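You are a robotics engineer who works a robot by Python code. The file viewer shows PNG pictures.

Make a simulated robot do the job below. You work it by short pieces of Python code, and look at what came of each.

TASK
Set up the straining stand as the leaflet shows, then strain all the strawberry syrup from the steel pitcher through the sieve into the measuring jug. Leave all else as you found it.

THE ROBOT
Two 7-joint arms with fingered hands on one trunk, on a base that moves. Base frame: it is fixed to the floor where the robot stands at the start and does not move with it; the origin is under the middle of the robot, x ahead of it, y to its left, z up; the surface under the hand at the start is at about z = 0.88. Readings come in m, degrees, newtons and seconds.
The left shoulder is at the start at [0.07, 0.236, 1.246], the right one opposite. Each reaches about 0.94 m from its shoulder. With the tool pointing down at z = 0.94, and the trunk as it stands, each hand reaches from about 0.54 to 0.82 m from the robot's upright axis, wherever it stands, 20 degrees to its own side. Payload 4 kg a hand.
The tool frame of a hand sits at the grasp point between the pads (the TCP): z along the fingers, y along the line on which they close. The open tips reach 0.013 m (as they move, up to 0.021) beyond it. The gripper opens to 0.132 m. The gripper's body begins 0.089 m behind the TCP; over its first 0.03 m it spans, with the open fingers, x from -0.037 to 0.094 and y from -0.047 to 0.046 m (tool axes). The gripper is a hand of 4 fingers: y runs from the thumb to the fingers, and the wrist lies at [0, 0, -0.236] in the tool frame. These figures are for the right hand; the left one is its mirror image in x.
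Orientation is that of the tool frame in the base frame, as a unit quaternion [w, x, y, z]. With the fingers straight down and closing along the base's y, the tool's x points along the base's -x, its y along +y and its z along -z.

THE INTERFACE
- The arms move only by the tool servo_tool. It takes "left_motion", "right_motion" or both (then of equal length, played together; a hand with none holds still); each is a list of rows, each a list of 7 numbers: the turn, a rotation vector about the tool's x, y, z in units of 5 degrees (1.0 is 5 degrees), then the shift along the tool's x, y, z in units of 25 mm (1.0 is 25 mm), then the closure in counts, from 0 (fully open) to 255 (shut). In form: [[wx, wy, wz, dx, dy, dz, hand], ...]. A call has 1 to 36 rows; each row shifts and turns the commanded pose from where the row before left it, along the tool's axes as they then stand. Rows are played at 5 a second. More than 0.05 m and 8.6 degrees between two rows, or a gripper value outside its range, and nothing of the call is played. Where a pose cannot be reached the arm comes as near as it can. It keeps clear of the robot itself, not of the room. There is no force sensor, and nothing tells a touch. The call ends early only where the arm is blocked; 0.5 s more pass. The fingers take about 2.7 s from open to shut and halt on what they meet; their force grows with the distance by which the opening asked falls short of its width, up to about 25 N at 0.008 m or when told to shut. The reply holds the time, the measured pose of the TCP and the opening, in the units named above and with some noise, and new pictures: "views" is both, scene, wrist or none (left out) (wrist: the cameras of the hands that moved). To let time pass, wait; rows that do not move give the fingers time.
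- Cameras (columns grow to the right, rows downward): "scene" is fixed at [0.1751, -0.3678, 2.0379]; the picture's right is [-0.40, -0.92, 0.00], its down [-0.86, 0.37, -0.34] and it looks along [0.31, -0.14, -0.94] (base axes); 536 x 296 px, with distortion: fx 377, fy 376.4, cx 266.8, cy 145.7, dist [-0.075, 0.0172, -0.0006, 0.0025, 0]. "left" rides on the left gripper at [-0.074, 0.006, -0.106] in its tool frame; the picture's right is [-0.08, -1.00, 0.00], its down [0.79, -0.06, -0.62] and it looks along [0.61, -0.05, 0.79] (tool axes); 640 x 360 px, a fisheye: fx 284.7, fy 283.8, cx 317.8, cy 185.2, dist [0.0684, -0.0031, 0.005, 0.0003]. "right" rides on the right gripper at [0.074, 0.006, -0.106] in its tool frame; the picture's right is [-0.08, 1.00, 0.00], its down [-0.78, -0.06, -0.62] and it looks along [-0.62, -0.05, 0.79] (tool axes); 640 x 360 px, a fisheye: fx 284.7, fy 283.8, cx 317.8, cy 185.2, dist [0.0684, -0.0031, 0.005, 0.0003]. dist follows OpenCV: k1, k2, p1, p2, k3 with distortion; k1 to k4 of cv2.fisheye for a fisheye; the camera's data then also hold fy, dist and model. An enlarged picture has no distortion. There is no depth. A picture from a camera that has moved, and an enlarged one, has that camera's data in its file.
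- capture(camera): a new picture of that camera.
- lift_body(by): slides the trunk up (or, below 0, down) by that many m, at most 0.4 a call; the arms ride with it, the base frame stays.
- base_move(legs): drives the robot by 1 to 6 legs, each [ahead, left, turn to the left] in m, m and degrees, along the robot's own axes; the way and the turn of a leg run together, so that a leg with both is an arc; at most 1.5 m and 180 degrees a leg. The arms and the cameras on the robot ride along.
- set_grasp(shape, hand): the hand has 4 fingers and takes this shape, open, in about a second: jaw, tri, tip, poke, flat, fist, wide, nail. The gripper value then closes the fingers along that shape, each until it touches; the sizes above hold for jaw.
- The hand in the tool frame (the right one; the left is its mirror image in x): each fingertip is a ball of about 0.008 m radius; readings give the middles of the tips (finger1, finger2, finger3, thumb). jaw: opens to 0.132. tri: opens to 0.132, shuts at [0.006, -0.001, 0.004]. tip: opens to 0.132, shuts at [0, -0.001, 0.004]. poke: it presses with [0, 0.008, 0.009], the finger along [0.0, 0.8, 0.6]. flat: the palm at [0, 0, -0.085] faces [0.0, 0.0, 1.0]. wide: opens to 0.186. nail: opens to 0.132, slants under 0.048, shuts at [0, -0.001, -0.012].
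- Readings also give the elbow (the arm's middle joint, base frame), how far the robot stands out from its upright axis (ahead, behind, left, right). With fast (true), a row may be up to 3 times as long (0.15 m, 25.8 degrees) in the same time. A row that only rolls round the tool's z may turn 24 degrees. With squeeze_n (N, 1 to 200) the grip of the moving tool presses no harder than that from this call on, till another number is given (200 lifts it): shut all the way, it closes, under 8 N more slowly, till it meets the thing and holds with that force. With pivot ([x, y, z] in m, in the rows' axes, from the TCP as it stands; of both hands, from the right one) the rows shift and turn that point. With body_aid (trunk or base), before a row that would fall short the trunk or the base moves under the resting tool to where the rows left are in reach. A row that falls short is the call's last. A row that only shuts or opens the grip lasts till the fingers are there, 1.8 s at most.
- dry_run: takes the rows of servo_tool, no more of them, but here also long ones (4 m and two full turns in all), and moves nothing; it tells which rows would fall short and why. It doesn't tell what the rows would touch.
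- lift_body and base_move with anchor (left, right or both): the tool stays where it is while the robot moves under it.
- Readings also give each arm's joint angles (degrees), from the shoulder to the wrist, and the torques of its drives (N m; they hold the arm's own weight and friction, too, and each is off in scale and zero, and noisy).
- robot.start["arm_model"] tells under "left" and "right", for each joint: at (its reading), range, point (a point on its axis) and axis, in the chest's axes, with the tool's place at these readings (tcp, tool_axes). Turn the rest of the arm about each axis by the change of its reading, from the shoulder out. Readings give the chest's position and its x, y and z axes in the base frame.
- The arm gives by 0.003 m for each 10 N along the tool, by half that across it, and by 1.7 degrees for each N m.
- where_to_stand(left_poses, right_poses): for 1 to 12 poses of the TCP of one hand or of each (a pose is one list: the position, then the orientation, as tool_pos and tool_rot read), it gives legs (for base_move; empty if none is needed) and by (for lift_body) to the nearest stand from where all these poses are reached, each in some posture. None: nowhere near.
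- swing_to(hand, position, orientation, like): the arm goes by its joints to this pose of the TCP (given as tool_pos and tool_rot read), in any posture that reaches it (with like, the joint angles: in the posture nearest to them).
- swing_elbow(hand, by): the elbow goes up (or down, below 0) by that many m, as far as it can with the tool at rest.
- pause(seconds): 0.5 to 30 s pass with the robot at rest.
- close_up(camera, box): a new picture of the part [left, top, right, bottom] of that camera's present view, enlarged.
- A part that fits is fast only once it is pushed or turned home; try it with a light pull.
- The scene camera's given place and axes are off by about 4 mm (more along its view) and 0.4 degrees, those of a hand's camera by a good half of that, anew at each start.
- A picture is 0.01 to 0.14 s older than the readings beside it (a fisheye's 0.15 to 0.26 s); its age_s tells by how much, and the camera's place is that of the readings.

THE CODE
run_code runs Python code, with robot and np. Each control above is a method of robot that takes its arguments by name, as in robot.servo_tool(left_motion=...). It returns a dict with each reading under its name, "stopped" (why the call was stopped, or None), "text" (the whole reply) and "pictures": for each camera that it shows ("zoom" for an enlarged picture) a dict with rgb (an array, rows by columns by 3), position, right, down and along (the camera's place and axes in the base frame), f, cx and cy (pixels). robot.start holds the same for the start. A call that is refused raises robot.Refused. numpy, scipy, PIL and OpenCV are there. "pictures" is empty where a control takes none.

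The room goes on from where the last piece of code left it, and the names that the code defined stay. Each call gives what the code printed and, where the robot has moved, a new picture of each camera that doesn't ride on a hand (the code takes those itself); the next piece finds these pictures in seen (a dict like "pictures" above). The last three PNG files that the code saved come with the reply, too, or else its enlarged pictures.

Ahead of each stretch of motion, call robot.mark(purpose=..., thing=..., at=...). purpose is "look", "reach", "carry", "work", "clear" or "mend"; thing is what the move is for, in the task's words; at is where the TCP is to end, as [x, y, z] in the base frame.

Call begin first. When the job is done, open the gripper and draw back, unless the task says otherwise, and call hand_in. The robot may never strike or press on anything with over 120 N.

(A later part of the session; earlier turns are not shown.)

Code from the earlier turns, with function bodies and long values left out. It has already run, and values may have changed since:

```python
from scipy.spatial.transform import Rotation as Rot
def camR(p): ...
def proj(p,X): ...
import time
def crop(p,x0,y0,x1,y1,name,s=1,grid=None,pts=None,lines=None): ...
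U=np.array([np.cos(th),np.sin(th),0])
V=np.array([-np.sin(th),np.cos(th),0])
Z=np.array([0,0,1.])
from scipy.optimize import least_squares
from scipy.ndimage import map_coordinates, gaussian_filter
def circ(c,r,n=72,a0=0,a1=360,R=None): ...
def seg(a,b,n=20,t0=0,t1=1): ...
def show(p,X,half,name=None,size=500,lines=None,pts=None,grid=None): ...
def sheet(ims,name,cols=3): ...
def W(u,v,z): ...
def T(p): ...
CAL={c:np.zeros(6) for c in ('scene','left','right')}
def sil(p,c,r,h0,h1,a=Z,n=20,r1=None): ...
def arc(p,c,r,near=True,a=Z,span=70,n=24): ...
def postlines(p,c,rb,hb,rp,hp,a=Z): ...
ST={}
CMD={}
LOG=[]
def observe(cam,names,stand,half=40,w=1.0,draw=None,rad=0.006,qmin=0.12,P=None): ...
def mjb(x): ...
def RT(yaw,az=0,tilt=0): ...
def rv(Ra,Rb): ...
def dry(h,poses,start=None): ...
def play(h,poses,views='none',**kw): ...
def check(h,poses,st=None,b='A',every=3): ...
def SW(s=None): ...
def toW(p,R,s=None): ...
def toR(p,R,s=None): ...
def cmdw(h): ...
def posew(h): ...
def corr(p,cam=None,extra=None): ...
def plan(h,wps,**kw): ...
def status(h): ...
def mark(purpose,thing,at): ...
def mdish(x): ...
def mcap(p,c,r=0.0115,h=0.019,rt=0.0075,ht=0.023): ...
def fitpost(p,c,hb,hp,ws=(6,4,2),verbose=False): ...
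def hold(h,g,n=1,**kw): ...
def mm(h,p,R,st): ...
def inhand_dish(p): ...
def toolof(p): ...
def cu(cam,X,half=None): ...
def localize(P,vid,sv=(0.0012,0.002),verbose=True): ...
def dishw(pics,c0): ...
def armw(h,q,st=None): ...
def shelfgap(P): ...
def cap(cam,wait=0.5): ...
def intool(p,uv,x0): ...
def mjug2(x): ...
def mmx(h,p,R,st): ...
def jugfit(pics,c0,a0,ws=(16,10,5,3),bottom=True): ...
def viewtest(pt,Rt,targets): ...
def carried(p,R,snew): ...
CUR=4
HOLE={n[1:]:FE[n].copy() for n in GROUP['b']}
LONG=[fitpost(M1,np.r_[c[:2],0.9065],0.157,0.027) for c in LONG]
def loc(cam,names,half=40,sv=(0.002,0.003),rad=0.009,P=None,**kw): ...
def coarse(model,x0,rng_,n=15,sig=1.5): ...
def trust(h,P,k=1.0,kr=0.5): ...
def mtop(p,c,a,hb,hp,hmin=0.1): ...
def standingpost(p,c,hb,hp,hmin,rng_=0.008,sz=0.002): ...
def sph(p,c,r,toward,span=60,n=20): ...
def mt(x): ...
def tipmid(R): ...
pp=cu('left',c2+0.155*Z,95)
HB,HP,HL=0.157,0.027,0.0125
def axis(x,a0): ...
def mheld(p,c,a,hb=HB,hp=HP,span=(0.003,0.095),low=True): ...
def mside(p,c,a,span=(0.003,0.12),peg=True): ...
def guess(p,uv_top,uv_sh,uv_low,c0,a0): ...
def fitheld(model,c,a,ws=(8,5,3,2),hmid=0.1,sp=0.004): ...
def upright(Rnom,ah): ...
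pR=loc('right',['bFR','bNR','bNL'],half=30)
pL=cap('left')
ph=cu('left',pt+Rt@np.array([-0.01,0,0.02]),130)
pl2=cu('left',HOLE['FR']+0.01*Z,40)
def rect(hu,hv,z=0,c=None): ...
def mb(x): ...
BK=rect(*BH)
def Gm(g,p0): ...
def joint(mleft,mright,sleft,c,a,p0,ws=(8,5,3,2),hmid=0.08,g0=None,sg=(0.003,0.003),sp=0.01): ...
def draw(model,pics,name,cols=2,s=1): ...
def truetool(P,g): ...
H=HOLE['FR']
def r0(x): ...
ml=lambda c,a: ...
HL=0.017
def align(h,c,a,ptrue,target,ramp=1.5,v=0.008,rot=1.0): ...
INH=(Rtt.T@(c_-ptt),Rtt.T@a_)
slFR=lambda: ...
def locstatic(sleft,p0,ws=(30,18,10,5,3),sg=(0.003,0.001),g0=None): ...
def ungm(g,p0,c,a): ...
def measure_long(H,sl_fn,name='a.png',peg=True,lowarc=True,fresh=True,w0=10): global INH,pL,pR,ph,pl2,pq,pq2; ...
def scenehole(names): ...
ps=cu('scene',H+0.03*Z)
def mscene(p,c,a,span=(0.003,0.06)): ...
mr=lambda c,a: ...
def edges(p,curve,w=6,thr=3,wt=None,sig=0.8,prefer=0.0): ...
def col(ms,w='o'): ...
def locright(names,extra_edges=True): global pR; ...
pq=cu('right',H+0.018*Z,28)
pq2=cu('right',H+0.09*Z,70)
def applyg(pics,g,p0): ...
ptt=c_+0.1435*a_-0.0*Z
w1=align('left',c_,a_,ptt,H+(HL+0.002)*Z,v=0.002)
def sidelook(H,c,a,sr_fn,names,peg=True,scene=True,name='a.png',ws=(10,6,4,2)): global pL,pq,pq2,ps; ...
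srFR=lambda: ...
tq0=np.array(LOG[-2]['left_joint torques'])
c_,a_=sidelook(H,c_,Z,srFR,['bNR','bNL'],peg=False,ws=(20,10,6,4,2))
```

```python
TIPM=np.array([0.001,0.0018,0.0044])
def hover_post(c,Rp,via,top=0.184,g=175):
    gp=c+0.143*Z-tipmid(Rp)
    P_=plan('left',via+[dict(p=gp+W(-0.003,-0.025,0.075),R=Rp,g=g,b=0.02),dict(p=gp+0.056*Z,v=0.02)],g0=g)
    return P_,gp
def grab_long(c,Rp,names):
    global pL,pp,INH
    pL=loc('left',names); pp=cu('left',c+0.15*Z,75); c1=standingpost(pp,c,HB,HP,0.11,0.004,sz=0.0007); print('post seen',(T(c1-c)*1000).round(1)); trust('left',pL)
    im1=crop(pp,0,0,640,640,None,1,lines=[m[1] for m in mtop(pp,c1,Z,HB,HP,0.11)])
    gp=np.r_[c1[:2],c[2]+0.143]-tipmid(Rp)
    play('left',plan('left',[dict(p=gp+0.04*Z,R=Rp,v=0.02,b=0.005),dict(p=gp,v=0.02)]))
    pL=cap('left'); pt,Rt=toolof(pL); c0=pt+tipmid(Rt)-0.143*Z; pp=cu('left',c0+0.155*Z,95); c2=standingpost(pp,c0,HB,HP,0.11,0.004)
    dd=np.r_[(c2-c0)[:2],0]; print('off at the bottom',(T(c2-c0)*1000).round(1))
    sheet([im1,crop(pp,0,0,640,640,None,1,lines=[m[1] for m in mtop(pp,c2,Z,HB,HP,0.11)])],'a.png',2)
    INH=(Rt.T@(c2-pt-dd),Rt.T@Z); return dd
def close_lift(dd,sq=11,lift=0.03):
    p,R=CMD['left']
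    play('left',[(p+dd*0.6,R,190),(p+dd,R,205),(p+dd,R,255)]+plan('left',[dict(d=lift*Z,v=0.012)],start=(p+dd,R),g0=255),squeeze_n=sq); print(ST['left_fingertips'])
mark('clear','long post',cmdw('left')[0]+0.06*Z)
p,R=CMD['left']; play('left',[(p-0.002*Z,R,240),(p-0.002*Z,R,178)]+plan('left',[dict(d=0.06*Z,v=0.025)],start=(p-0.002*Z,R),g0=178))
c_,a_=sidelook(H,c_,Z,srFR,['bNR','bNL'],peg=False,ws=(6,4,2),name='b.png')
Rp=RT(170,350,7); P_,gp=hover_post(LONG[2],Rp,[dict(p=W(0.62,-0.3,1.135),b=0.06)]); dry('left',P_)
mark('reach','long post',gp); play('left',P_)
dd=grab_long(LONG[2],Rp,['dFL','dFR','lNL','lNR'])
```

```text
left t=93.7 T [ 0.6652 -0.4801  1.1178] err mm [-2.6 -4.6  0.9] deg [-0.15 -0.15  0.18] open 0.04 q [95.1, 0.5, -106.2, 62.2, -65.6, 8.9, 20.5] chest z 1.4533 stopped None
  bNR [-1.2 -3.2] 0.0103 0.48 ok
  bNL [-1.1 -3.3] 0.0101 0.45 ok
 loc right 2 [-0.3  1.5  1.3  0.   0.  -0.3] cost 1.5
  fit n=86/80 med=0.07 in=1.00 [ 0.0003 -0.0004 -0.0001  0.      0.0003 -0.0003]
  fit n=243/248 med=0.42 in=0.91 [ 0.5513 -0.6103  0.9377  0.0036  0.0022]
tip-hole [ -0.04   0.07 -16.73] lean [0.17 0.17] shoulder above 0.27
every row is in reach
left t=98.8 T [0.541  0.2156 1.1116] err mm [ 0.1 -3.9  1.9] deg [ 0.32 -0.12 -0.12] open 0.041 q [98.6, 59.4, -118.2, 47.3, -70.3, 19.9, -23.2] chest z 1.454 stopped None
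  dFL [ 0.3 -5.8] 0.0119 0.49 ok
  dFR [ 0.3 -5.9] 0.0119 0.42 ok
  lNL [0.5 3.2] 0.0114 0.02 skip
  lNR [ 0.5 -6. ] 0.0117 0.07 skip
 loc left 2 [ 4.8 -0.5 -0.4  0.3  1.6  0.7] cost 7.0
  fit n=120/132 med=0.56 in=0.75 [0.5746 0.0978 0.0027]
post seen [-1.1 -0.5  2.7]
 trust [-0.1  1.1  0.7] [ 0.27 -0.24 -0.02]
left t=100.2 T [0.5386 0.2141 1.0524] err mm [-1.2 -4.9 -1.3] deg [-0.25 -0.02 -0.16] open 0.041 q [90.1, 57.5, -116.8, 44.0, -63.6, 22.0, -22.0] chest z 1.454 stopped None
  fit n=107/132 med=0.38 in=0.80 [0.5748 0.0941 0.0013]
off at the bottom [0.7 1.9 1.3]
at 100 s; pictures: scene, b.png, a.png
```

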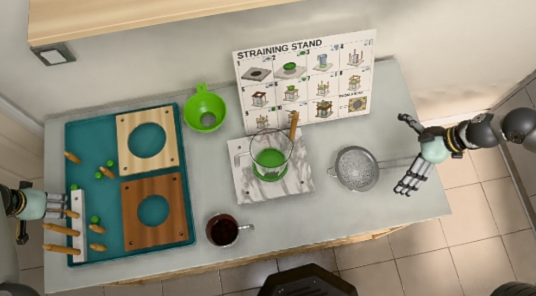

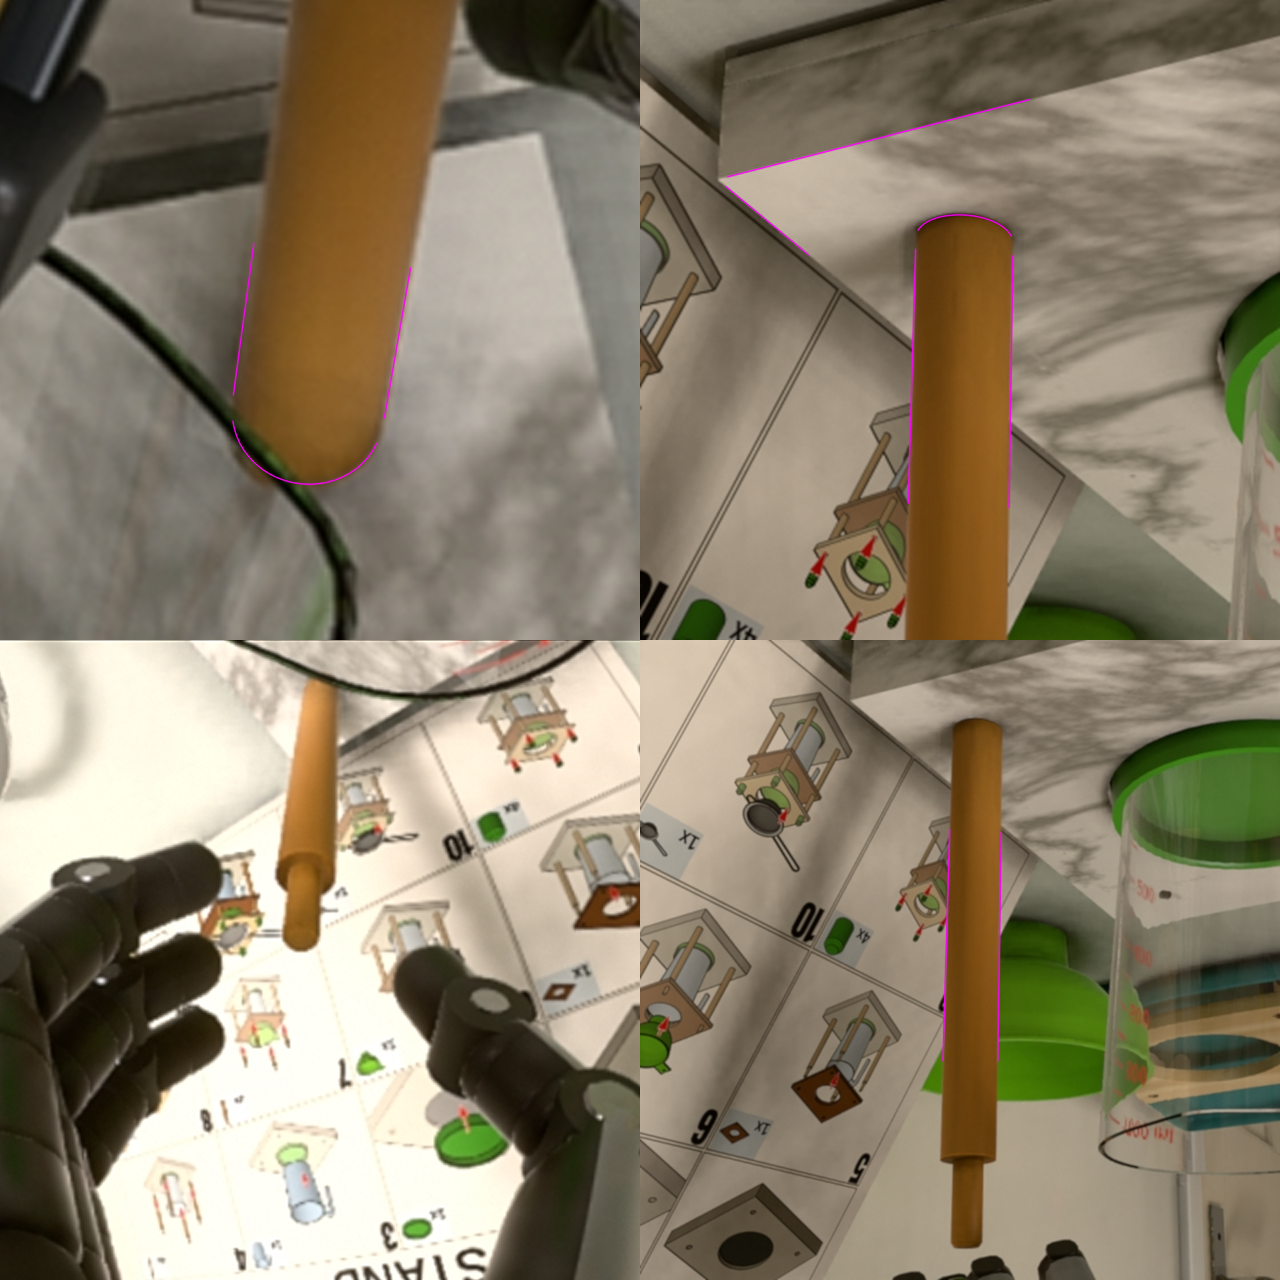

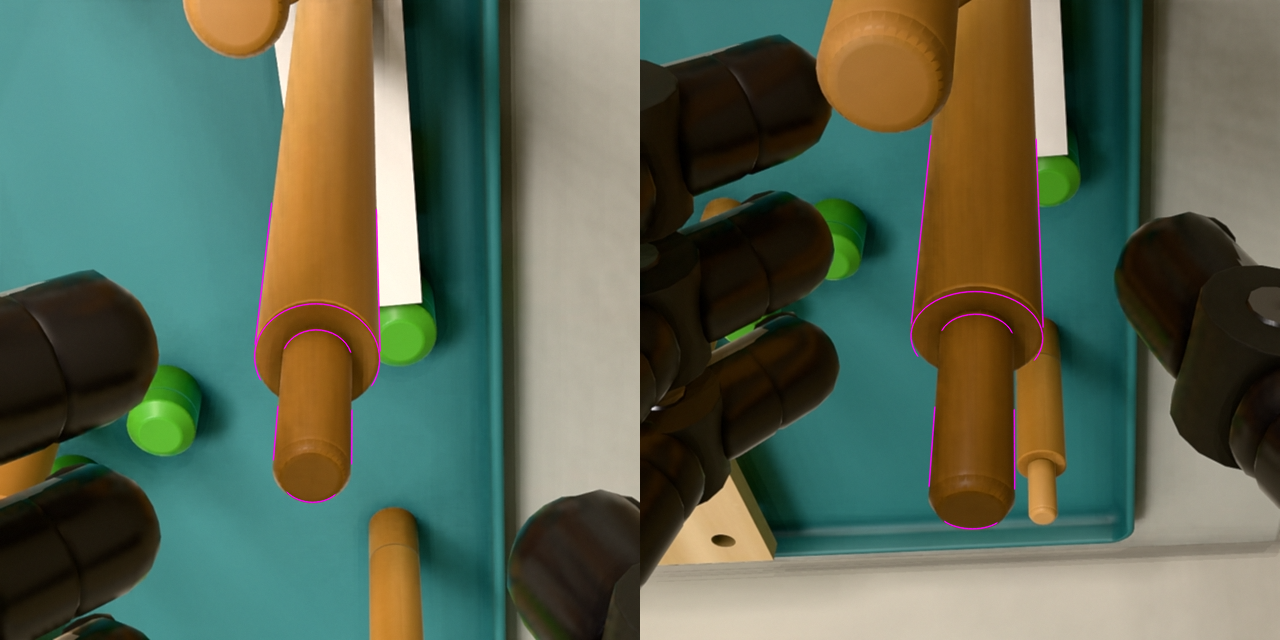

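```python
BIAS={'left':W(0,0.0048,0),'right':W(0.0012,0.0015,0.0005)}
def corr(p,cam=None,extra=None):
    cam=cam or p['cam']; p['cam']=cam
    if 'nomR' not in p: p['nomR']=camR(p); p['nomp']=np.array(p['position'],float); p['stand']=CUR; p['bias']=BIAS[cam].copy() if cam!='scene' else 0
    d=CAL[cam]+(extra if extra is not None else p.get('extra',0))
    R=p['nomR'].T@Rot.from_rotvec(d[3:]).as_matrix(); pos=p['nomp']+p['nomR'].T@d[:3]
    if cam!='scene': pos,R=toW(pos,R,p.get('stand',0)); pos=pos+p.get('bias',0)
    p['position']=pos; p['right'],p['down'],p['along']=R.T
    return p
def inhand_long(ws=(14,8,5,3,2),name='a.png'):
    global pL,ph,pl2,INH
    pL=cap('left'); pt,Rt=toolof(pL); ph=cu('left',pt+Rt@np.array([-0.01,0,0.02]),130); c,a=pt+Rt@INH[0],Rt@INH[1]; pl2=cu('left',c,60)
    top=lambda c,a:col(mheld(ph,c,a,span=(0.003,0.09),low=False)[:4])+mheld(ph,c,a,low=False)[4:6]
    full=lambda c,a:top(c,a)+col([(pl2,s) for s in sil(pl2,c,0.009,0.003,0.045,a,n=24)]+[(pl2,arc(pl2,c+0.0002*a,0.0089,True,a,75,30))])
    c,a=fitheld(top,c,a,(30,20,12,6),hmid=0.143,sp=0.001); c,a=fitheld(full,c,a,ws,hmid=0.143,sp=0.001)
    new=(Rt.T@(c-pt),Rt.T@a); print('moved in hand mm',((new[0]+0.143*new[1]-INH[0]-0.143*INH[1])*1000).round(1),'deg',np.degrees(new[1]-INH[1]).round(1)); INH=new
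    draw(full(c,a),(ph,pl2),name); return c,a
mark('carry','long post',HOLE['FL']+0.139*Z)
close_lift(dd,lift=0.035); inhand_long()
```

```text
left t=103.5 T [0.5396 0.2148 1.0879] err mm [-0.8 -6.1 -0.8] deg [-0.25 -0.02 -0.16] open 0.0 q [97.1, 58.5, -121.5, 46.8, -66.4, 22.9, -21.5] chest z 1.4527 stopped None
[[-0.0229, 0.0043, 0.0049], [0.0, 0.0144, 0.0058], [0.0229, 0.0032, 0.0042], [0.0001, -0.0113, 0.0025]]
  fit n=86/124 med=1.02 in=0.50 [ 0.577   0.0997  1.089  -0.0075  0.0114]
  fit n=125/202 med=0.43 in=0.86 [ 0.5766  0.0982  1.0906  0.0033 -0.02  ]
moved in hand mm [ 1.9  0.7 -4.7] deg [-0.   0.6  0. ]
at 103 s; pictures: scene, a.png
```

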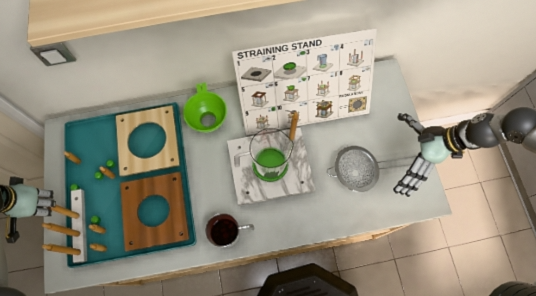

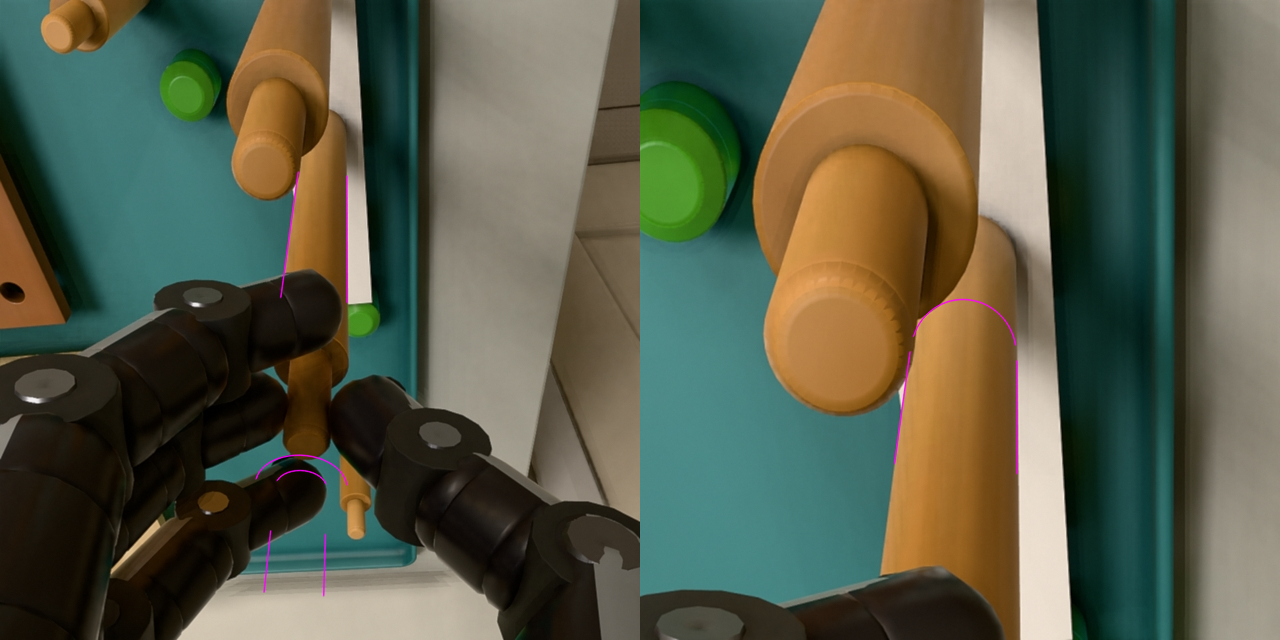

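```python
pR=cap('right',0); pq=cu('right',LONG[2]+0.09*Z,45)
mark('mend','long post',cmdw('left')[0]-0.035*Z)
p,R=CMD['left']; play('left',[(p,R,185)]+plan('left',[dict(d=-0.036*Z,v=0.02)],g0=185))
pL=cap('left'); pt,Rt=toolof(pL); c0=pt+tipmid(Rt)-0.143*Z; pp=cu('left',c0+0.155*Z,95); c2=standingpost(pp,c0,HB,HP,0.11,0.004); print('off',(T(c2-c0)*1000).round(1))
dd=np.r_[(c2-c0)[:2],0]; INH=(Rt.T@(c2-pt-dd),Rt.T@Z)
sheet([crop(pq,0,0,640,640,None,1),crop(pp,0,0,640,640,None,1,lines=[m[1] for m in mtop(pp,c2,Z,HB,HP,0.11)])],'a.png',2)
p,R=CMD['left']; play('left',[(p+dd,R,205),(p+dd,R,255)],squeeze_n=15); print(ST['left_fingertips'])
hold('left',255,3); print(ST['left_fingertips'])
```

```text
left t=106.1 T [0.5399 0.2142 1.0537] err mm [-0.6 -6.7  1. ] deg [-0.25 -0.02 -0.16] open 0.0356 q [91.8, 57.3, -120.5, 44.7, -62.2, 23.8, -20.5] chest z 1.4527 stopped None
  fit n=108/132 med=0.40 in=0.80 [0.577  0.0985 0.0006]
off [1.1 0.9 0.6]
left t=107.5 T [0.5397 0.2148 1.0538] err mm [-1.7 -7.   1.1] deg [-0.25 -0.02 -0.16] open 0.0126 q [91.6, 57.1, -120.6, 44.2, -62.2, 24.1, -20.7] chest z 1.4527 stopped None
[[-0.0225, 0.01, 0.005], [-0.0002, 0.016, 0.0048], [0.0231, 0.0126, 0.0051], [0.0002, -0.0177, 0.0042]]
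left t=108.6 T [0.5398 0.2145 1.054 ] err mm [-1.7 -7.3  1.3] deg [-0.49  0.1  -0.04] open 0.007 q [91.6, 57.0, -120.6, 44.1, -62.2, 24.2, -20.7] chest z 1.4527 stopped None
[[-0.0231, -0.003, 0.0023], [-0.0003, 0.0172, 0.0065], [0.0225, 0.0008, 0.0017], [-0.0003, -0.0115, 0.0026]]
at 109 s; pictures: scene, a.png
```

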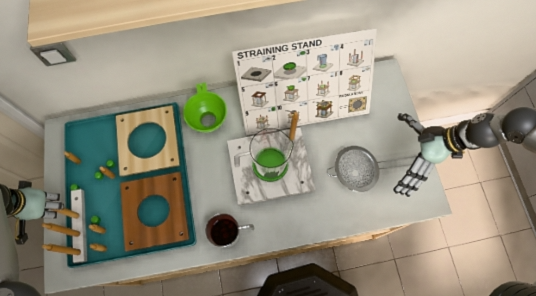

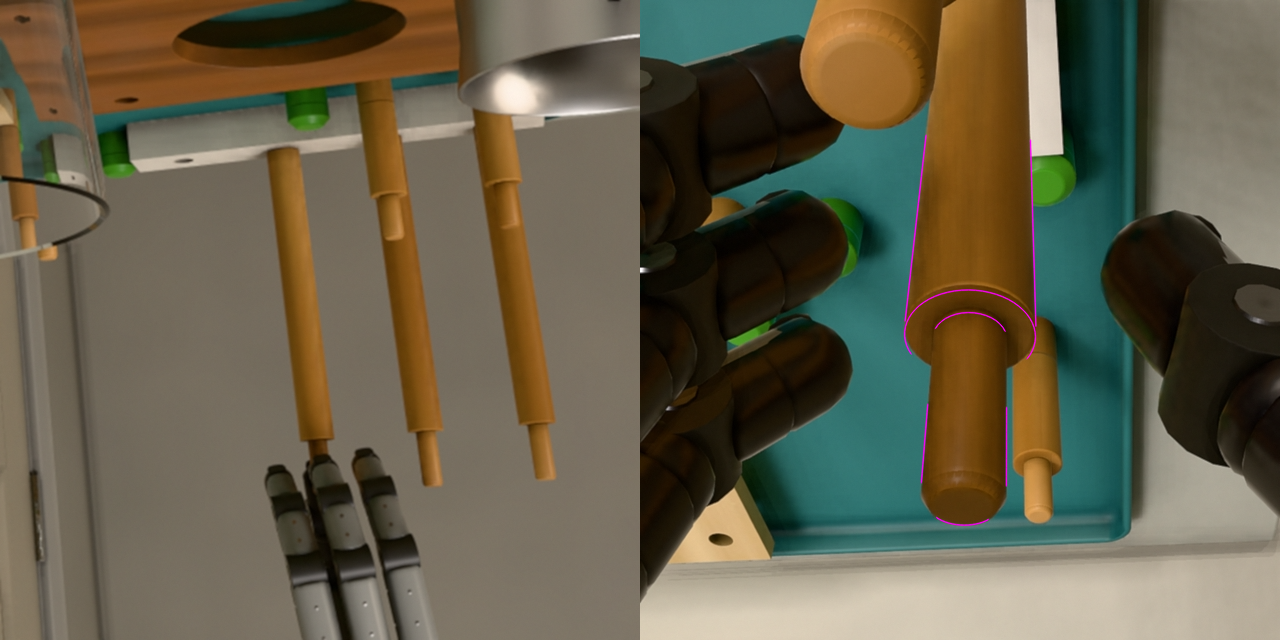

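```python
mark('carry','long post',HOLE['FL']+0.139*Z)
R=cmdw('left')[1]
play('left',plan('left',[dict(d=-0.002*R[:,1]+0.004*Z,v=0.004,b=0.002),dict(d=0.016*Z,v=0.007,b=0.004),dict(d=0.02*Z,v=0.012)])); print(ST['left_fingertips'])
inhand_long()
```

```text
left t=110.3 T [0.5421 0.2183 1.0939] err mm [ 0.2 -5.5  1.2] deg [-0.37 -0.02 -0.05] open 0.003 q [97.2, 58.0, -121.0, 45.3, -67.4, 23.2, -22.6] chest z 1.4527 stopped None
[[-0.0227, -0.0062, 0.0014], [-0.0003, 0.0172, 0.0065], [0.0233, -0.0018, 0.001], [-0.0002, -0.0113, 0.0033]]
  fit n=90/124 med=2.38 in=0.23 [ 0.5912  0.1019  1.0741  0.2312 -0.0897]
  fit n=70/202 med=0.62 in=0.66 [ 0.5914  0.1018  1.0742  0.0089 -0.007 ]
moved in hand mm [11.8 -5.3 16.9] deg [14.1 -0.1  3.6]
at 110 s; pictures: scene, a.png
```

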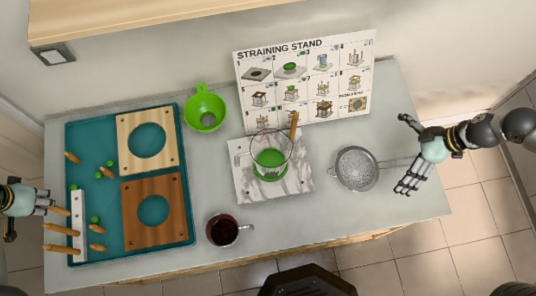

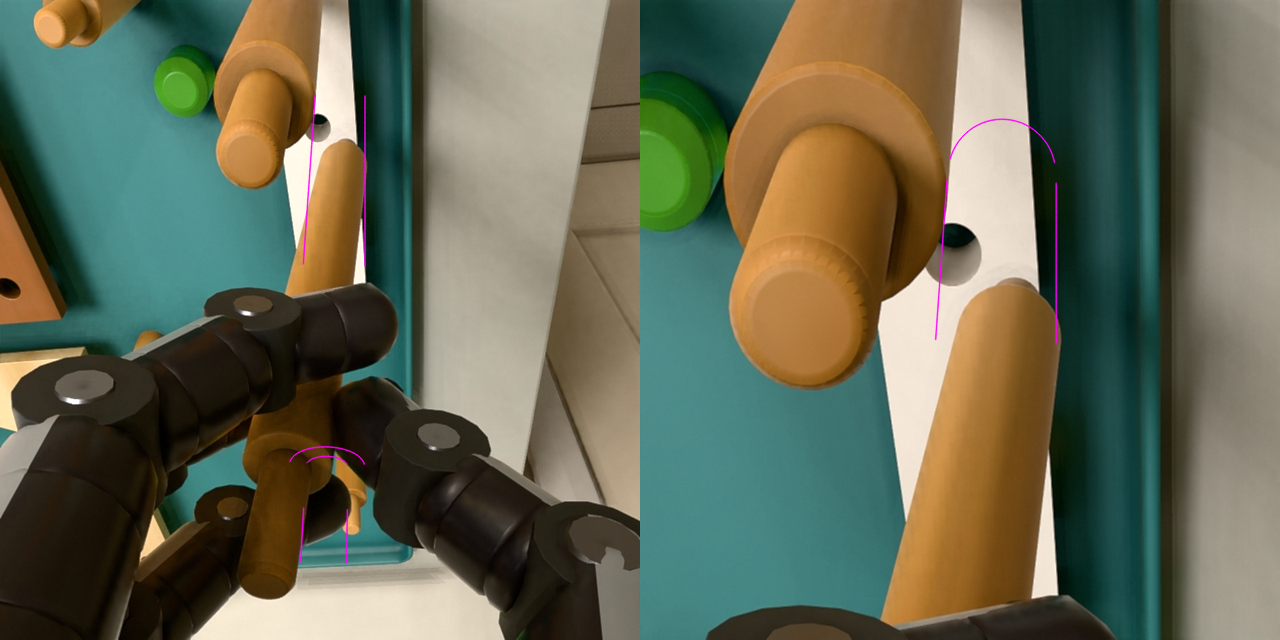

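```python
def chroma(p,kind='o',sig=2.0):
    key='_c%s%g'%(kind,sig)
    if key not in p:
        im=p['rgb'].astype(np.float32); s=im.sum(-1)+30
        m=(im[...,0]-im[...,2])/s*3 if kind=='o' else (im[...,1]-0.5*im[...,0]-0.5*im[...,2])/s*3
        p[key]=gaussian_filter(np.clip(m,0,1.0),sig)
    return p[key]
def samp(p,X,kind,sig=2.0):
    q=proj(p,X); return map_coordinates(chroma(p,kind,sig),[q[:,1],q[:,0]],order=1,mode='nearest')
def rodscore(p,c,a,parts,kind='o',ends=(),dr=0.0012):
    s=0
    for r,h0,h1 in parts:
        s+=np.mean(samp(p,np.vstack(sil(p,c,r-dr,h0,h1,a,12)),kind)-samp(p,np.vstack(sil(p,c,r+dr,h0,h1,a,12)),kind))
    for r,h,near in ends:
        s+=0.5*np.mean(samp(p,arc(p,c+h*a,r-dr,near,a,50,8),kind)-samp(p,arc(p,c+h*a,r+dr,near,a,50,8),kind))
    return s
def rsearch(score,c,a,hmid,sd,n=500,rounds=6,seed=0):
    rg=np.random.default_rng(seed); m0=c+hmid*a; mu=np.zeros(5); sd=np.array(sd,float); s0=sd.copy()
    f=lambda x:(m0+x[:3]-hmid*axis(x[3:],a),axis(x[3:],a))
    for k in range(rounds):
        X=mu+rg.normal(size=(n if k==0 else n//3,5))*sd; X[0]=mu; S=np.array([score(*f(x))-0.01*np.sum((x/s0)**2) for x in X]); o=np.argsort(-S)[:8]
        mu=X[o[0]]; sd=np.maximum(X[o].std(0),sd*0.4)
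    return f(mu)
def inhand_long(name='a.png',search=True):
    global pL,ph,pl2,INH
    pL=cap('left'); pt,Rt=toolof(pL); ph=cu('left',pt+Rt@np.array([-0.01,0,0.02]),130); c,a=pt+Rt@INH[0],Rt@INH[1]
    if search: c,a=rsearch(lambda c,a:rodscore(ph,c,a,[(0.009,0.003,0.085),(0.005,HB+0.012,HB+HP-0.003)],ends=[(0.009,0,True),(0.004,HB+HP,False)]),c,a,0.143,[0.002,0.002,0.001,0.06,0.06])
    pl2=cu('left',c+0.005*a,60)
    full=lambda c,a:col(mheld(ph,c,a,span=(0.003,0.09),low=False)[:4])+mheld(ph,c,a,low=False)[4:6]+col([(pl2,s) for s in sil(pl2,c,0.009,0.003,0.045,a,n=24)]+[(pl2,arc(pl2,c+0.0002*a,0.0089,True,a,75,30))])
    c,a=fitheld(full,c,a,(10,6,4,2),hmid=0.143,sp=0.001)
    new=(Rt.T@(c-pt),Rt.T@a); print('moved in hand mm',((new[0]+0.143*new[1]-INH[0]-0.143*INH[1])*1000).round(1),'deg',np.degrees(new[1]-INH[1]).round(1)); INH=new
    if name: draw(full(c,a),(ph,pl2),name)
    return c,a
INH0=(TIPM-0.143*(Rp.T@Z),Rp.T@Z); INH=INH0
t0=time.time(); c_,a_=inhand_long(); print(time.time()-t0)
```

```text
fit n=199/202 med=0.28 in=0.91 [ 0.5763  0.0993  1.0899 -0.0127  0.0053]
moved in hand mm [ 0.9  2.8 -0.8] deg [0.4 4.8 0.3]
10.915329933166504
at 110 s; pictures: a.png
```

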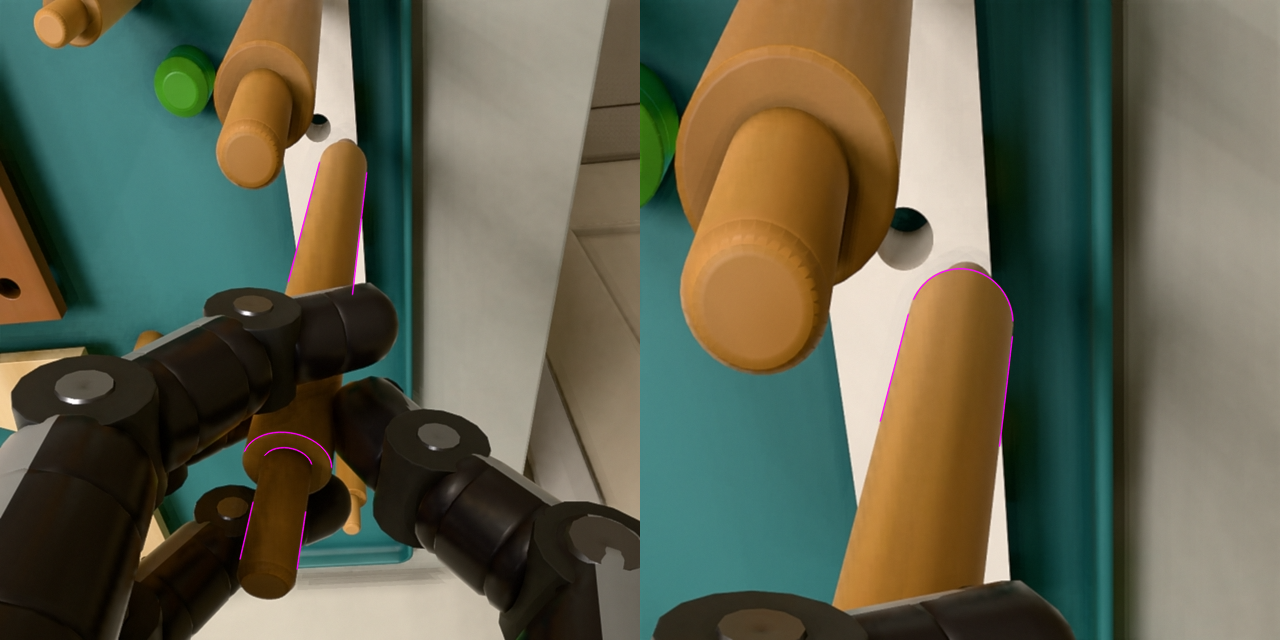

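```python
def carry_long(H,Rnom,via,gap=0.014,lift=0.055):
    Rh=upright(Rnom,INH[1]); ph_=H+(HL+gap)*Z-Rh@INH[0]; R0=cmdw('left')[1]; n=len(via)
    wp=[dict(d=lift*Z,b=0.03,v=0.03)]+[dict(p=np.r_[q[:2],ph_[2]+q[2]],R=R0@Rot.from_rotvec(rv(R0,Rh)*(i+1)/n).as_matrix(),b=0.07) for i,q in enumerate(via)]+[dict(p=ph_+0.022*Z,v=0.03,b=0.01),dict(p=ph_,v=0.015)]
    P_=plan('left',wp); r=dry('left',P_)
    if 'every row' in r['text']: play('left',P_); print(ST['left_fingertips'])
H=HOLE['FL']
carry_long(H,RT(130,310,7),[W(0.58,0.0,0.065),W(0.655,-0.23,0.04)])
c_,a_=inhand_long(name=None,search=True)
pl3=cu('left',H,45); locright(['bNR','bNL']); pq=cu('right',H+0.03*Z,25); pq2=cu('right',H+0.12*Z,50); ps=cu('scene',H+0.03*Z)
sheet([crop(pL,0,0,640,360,None,1),crop(pl3,0,0,640,640,None,1,lines=[circ(H,0.00515)]+postlines(pl3,c_,0.009,HB,0.005,HP,a_)),crop(pq2,0,0,640,640,None,1,lines=postlines(pq2,c_,0.009,HB,0.005,HP,a_)),show(ps,H+0.03*Z,70,size=640)],'a.png',2)
```

```text
every row is in reach
left t=115.2 T [ 0.6674 -0.3116  1.0861] err mm [-2.  -6.3  1.7] deg [ 0.01 -0.15  0.11] open 0.003 q [93.4, 16.4, -109.9, 62.3, -67.2, 16.9, -5.2] chest z 1.4547 stopped None
[[-0.0227, -0.0062, 0.0014], [0.0005, 0.0167, 0.0066], [0.0233, -0.0018, 0.001], [-0.0005, -0.012, 0.003]]
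  fit n=190/202 med=0.22 in=0.93 [ 0.586  -0.4451  1.0817  0.0022 -0.0085]
moved in hand mm [ 0.9 -0.8  1.1] deg [ 0.3 -1.  -0. ]
  bNR [0.1 0.6] 0.0103 0.47 ok
  bNL [0.1 1.3] 0.0102 0.47 ok
 loc right 2 [-0.  -0.3  0.3  0.4  0.  -0.2] cost 0.1
at 115 s; pictures: scene, a.png
```

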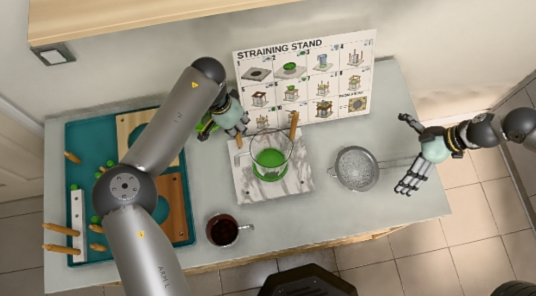

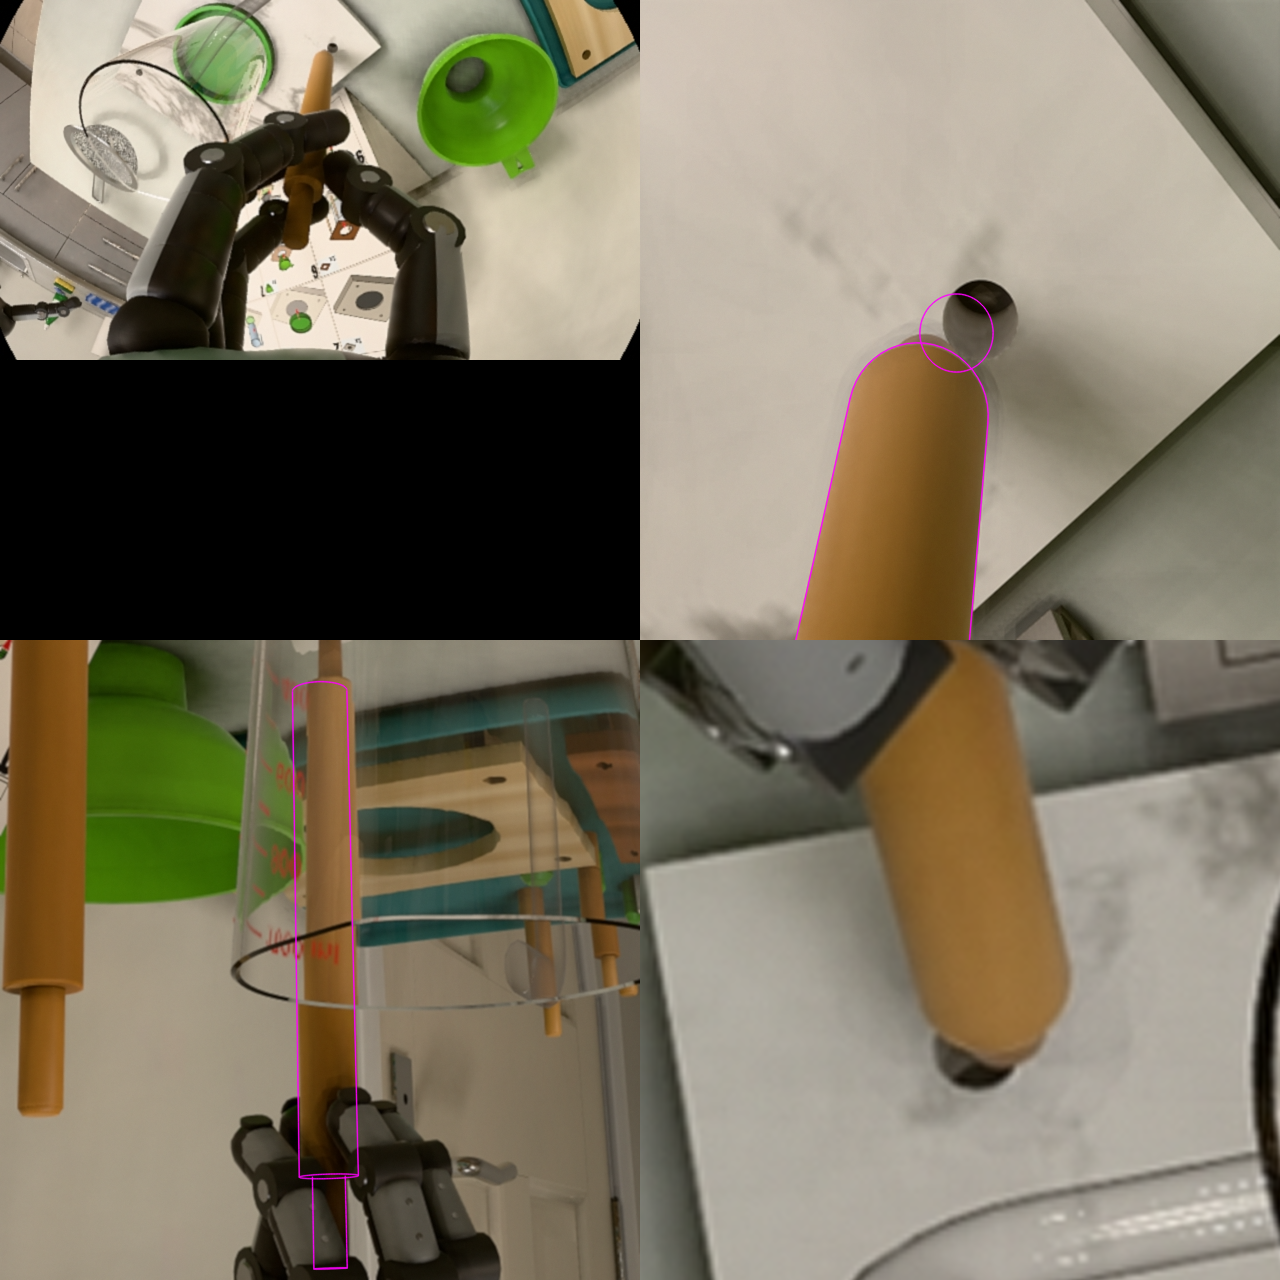

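```python
def look_long(H,names,edges_fn,scene=True,right=None,name='a.png',search=False):
    """left camera located on holes and base edges; post from left + scene (+ right) pictures"""
    global pL,ph,pl2,ps,INH,pq,pq2
    c,a=inhand_long(name=None,search=search)
    v=observe('left',names,CUR,P=pL,rad=0.008); localize(pL,v,(0.002,0.002)); pt,Rt=toolof(pL)
    for p in (ph,pl2): p['extra']=pL['extra'].copy(); corr(p)
    c,a=pt+Rt@INH[0],Rt@INH[1]; print('left only: tip-hole',(T(c-HL*a-H)*1000).round(2),'lean',np.degrees(T(a)[:2]).round(2))
    ml=lambda c,a:col(mheld(ph,c,a,span=(0.003,0.09),low=False)[:4])+mheld(ph,c,a,low=False)[4:6]+col([(pl2,s) for s in sil(pl2,c,0.009,0.003,0.045,a,n=24)]+[(pl2,arc(pl2,c+0.0002*a,0.0089,True,a,75,30))])
    ps=cu('scene',H+0.03*Z); pics=[ph,pl2]
    if right:
        locright(right); pq=cu('right',H+0.018*Z,28); pq2=cu('right',H+0.09*Z,70); pics+=[pq]
    mr=lambda c,a:(col(mscene(ps,c,a,(0.003,0.04))) if scene else [])+(col(mside(pq,c,a,(0.003,0.055))+[(pq2,s) for s in sil(pq2,c,0.009,0.04,0.115,a,n=30)]) if right else [])
    sl=edges_fn()
    c,a,g,md=joint(ml,mr,sl,c,a,pL['position'],ws=(12,8,4,2) if right else (6,4,2),sg=(0.002,0.001))
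    print('joint: tip-hole',(T(c-HL*a-H)*1000).round(2),'lean',np.degrees(T(a)[:2]).round(2),'shoulder above',round((c[2]-H[2])*1000,2))
    sheet([crop(p,0,0,640,640,None,1,lines=[m[1] for m in md if m[0] is p]) for p in pics]+[show(ps,H+0.03*Z,70,size=640,lines=[m[1] for m in md if m[0] is ps]+[circ(H,0.00515)])],name,2)
    return c,a,truetool(pL,g)[0]
slFL=lambda:[(pl2,arc(pl2,H,0.00515,True,span=80,n=30)),(pl2,seg(BK[0],BK[1],30,0.02,0.17)),(pl2,seg(BK[3],BK[0],30,0.8,0.98))]
c_,a_,ptt=look_long(H,['bFL','lFR','lNR'],slFL)
```

```text
fit n=190/202 med=0.23 in=0.94 [ 0.586  -0.4451  1.0816 -0.     -0.0001]
moved in hand mm [0.  0.  0.1] deg [0. 0. 0.]
  bFL [1.1 3.6] 0.0105 0.2 ok
  lFR [2.  3.8] 0.0117 0.33 ok
 loc left 2 [-2.9  0.7  1.7 -0.6 -0.3 -1.8] cost 4.1
left only: tip-hole [-3.53 -5.79 13.8 ] lean [0.79 0.49]
  fit n=361/376 med=0.32 in=0.88 [ 0.5832 -0.4436  1.0192 -0.0007  0.0443 -0.0004 -0.0118  0.003   0.0423 -0.      0.0063]
joint: tip-hole [-3.8  -5.16 14.83] lean [0.21 2.96] shoulder above 31.81
at 115 s; pictures: a.png
```

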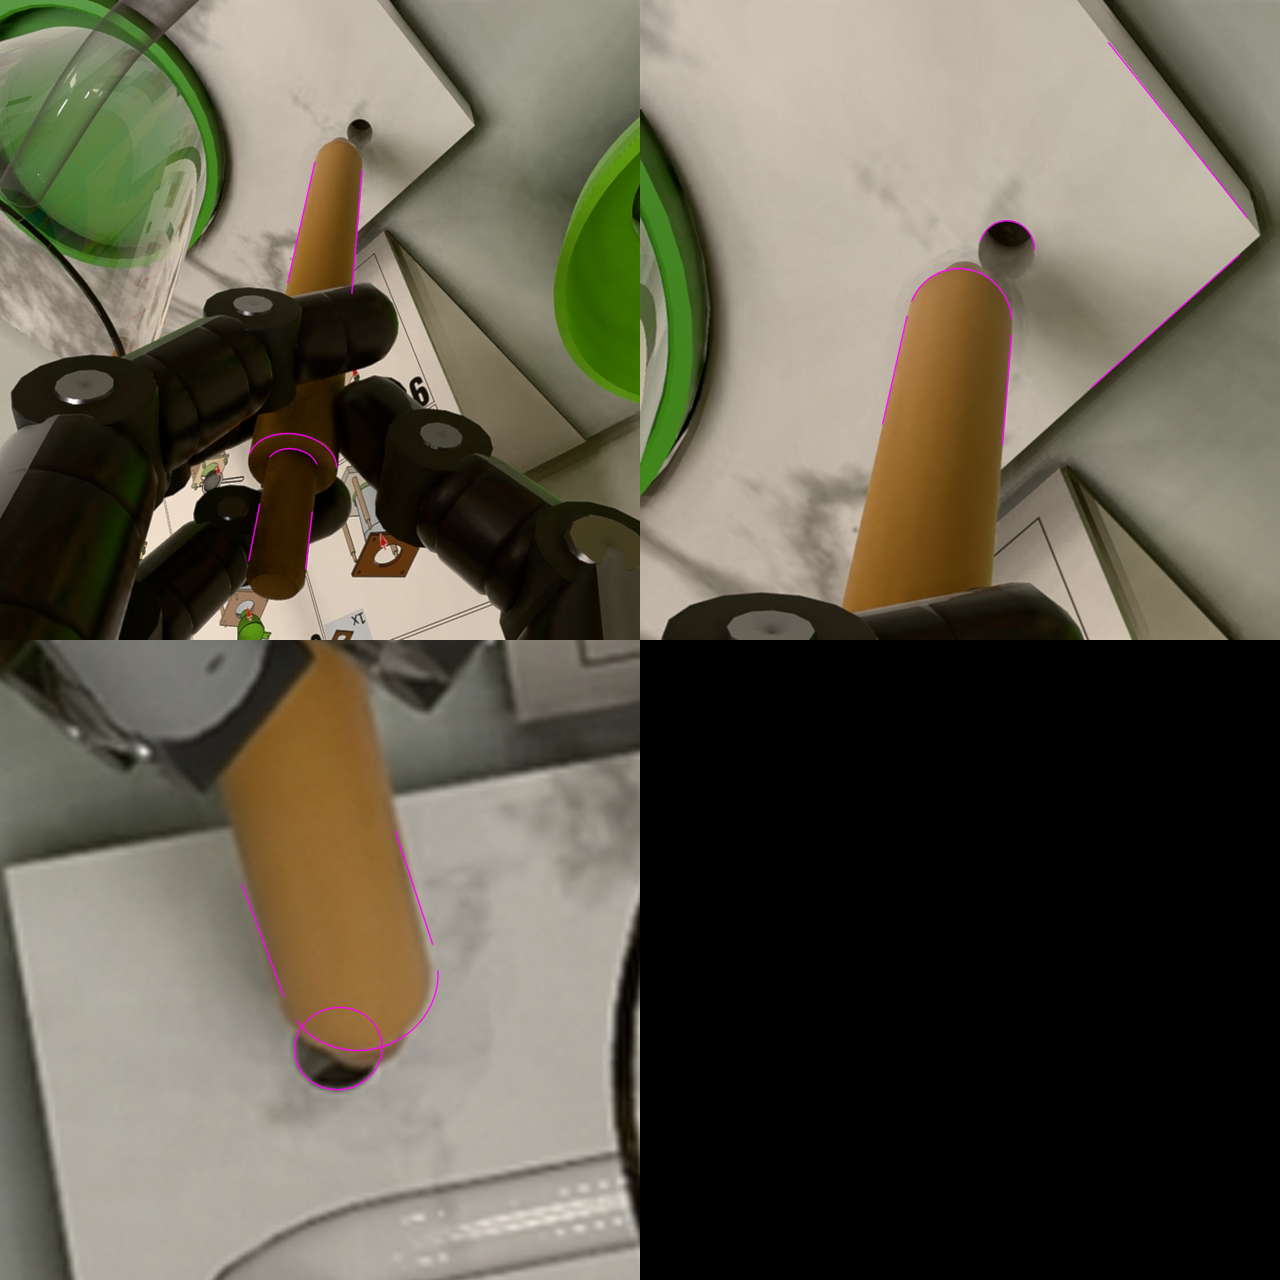

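```python
def fit(model,x0,ws=(10,5,3),thr=3,prior=None,verbose=True,fs=0.7,sig=0.8,pw=3.0):
    x=np.array(x0,float)
    for w in ws:
        E=[edges(m[0],m[1],w,thr,m[2] if len(m)>2 else None,sig) for m in model(x)]; f_=max(fs,w/5)
        def raw(x): return np.concatenate([np.sum((proj(m[0],m[1])-e)*n,1)[ok] for m,(e,n,ok) in zip(model(x),E)])
        def res(x):
            r=raw(x); r=np.sign(r)*f_*np.sqrt(np.log1p((r/f_)**2))
            return np.r_[r,pw*np.asarray(prior(x))] if prior is not None else r
        x=least_squares(res,x,x_scale=1e-3,max_nfev=25).x
    r=raw(x)
    if verbose: print('  fit n=%d/%d med=%.2f in=%.2f'%(len(r),sum(len(e[0]) for e in E),np.median(np.abs(r)),np.mean(np.abs(r)<1)),np.round(x,4))
    return x
c_,a_,ptt=look_long(H,['bFL','lFR','lNR'],slFL)
```

```text
fit n=188/202 med=0.22 in=0.94 [ 0.586  -0.4451  1.0816  0.0001 -0.0001]
moved in hand mm [ 0. -0.  0.] deg [ 0. -0.  0.]
  bFL [1.1 3.6] 0.0105 0.2 ok
  lFR [2.  3.8] 0.0117 0.33 ok
 loc left 2 [-2.9  0.7  1.7 -0.6 -0.3 -1.7] cost 4.0
left only: tip-hole [-3.54 -5.79 13.8 ] lean [0.8  0.48]
  fit n=312/376 med=0.27 in=0.76 [ 0.5821 -0.4449  1.0244 -0.0093  0.0221  0.0001 -0.     -0.0004  0.0001 -0.      0.    ]
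joint: tip-hole [-4.23 -4.44 19.96] lean [0.01 1.6 ] shoulder above 36.95
at 115 s; pictures: a.png
```

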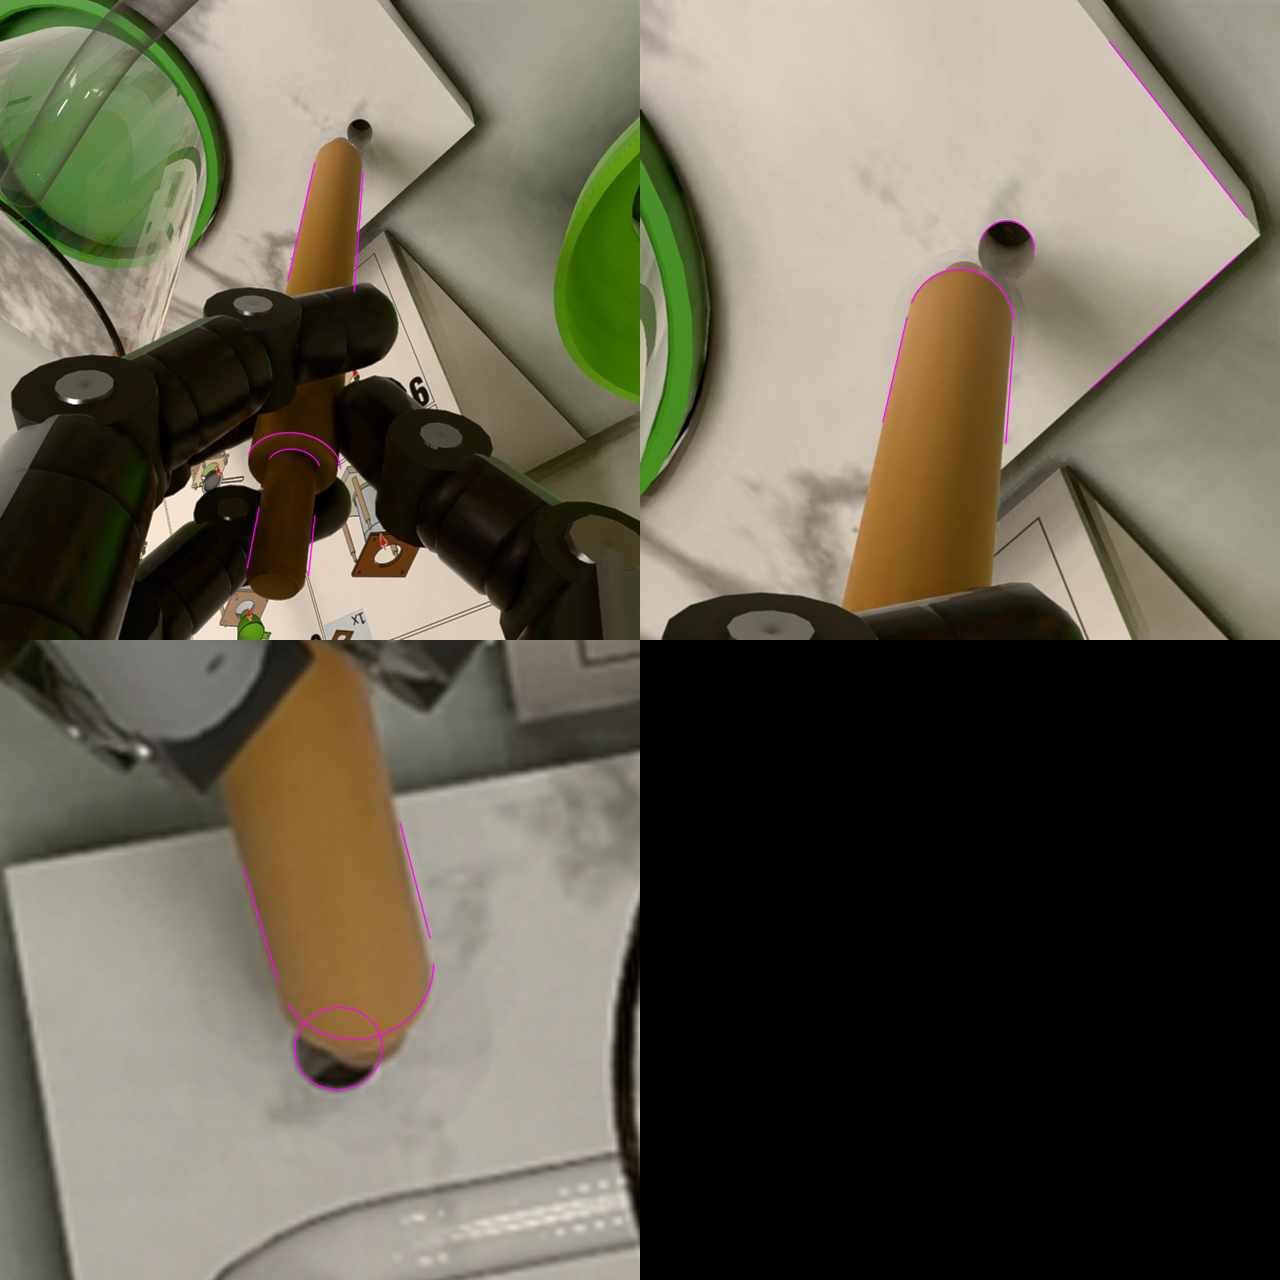

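```python
pt,Rt=toolof(pL); a_=Rt@INH[1]; c_=H+W(-0.0036,-0.0052,0.0134)+HL*a_
play('left',plan('left',[align('left',c_,a_,pt,H+(HL+0.003)*Z,v=0.005)]))
def peek(H,names,right=None,name='a.png'):
    global pL,pl2,ps,pq
    c,a=inhand_long(name=None,search=False)
    v=observe('left',names,CUR,P=pL,rad=0.008); localize(pL,v,(0.002,0.002)); pl3=cu('left',H+0.01*Z,30); pl2['extra']=pL['extra'].copy(); corr(pl2)
    g=locstatic([(pl3,arc(pl3,H,0.00515,True,span=60,n=30))]+edgesfn()[1:],pL['position'],ws=(16,8,4,2),sg=(0.002,0.001))
    pt,Rt=truetool(pL,g); c,a=pt+Rt@INH[0],Rt@INH[1]; applyg([pl3],g,pL['position'].copy())
    print('left: tip-hole',(T(c-HL*a-H)*1000).round(2),'lean',np.degrees(T(a)[:2]).round(2))
    ps=cu('scene',H+0.03*Z); ln=lambda p:[circ(H,0.00515),circ(c,0.009),circ(c-(HL-0.0015)*a,0.005)]
    ims=[crop(pl3,0,0,640,640,None,1,lines=ln(pl3)),show(ps,H+0.01*Z,40,size=640,lines=ln(ps))]
    if right: locright(right); pq=cu('right',H+0.018*Z,24); ims.append(crop(pq,0,0,640,640,None,1,lines=ln(pq)))
    sheet(ims,name,2); return c,a,pt
edgesfn=slFL
c_,a_,ptt=peek(H,['lFR','lNR'],['bNR','bNL'])
```

```text
left t=116.7 T [ 0.6695 -0.3066  1.0734] err mm [-1.3 -5.2 -0.7] deg [-0.09  0.03  0.1 ] open 0.003 q [92.4, 16.3, -110.4, 61.5, -66.1, 15.9, -5.7] chest z 1.4547 stopped None
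  fit n=187/202 med=0.21 in=0.94 [ 0.5899 -0.4418  1.0686  0.0071  0.0038]
moved in hand mm [-0.  -0.3 -0. ] deg [ 0.  -0.5 -0. ]
  lFR [0.8 0.7] 0.0116 0.33 ok
 loc left 1 [-0.4 -0.3  0.4  0.  -0.2 -0.1] cost 0.1
  fit n=84/90 med=0.06 in=0.90 [ 0.0011  0.0007 -0.001   0.0001 -0.0001  0.    ]
left: tip-hole [-0.05  0.87  1.64] lean [0.53 0.28]
  bNR [0.1 0.2] 0.0103 0.45 ok
  bNL [0.2 1. ] 0.0101 0.44 ok
 loc right 2 [ 0.1 -0.1  0.4  0.4  0.  -0.2] cost 0.2
at 117 s; pictures: scene, a.png
```

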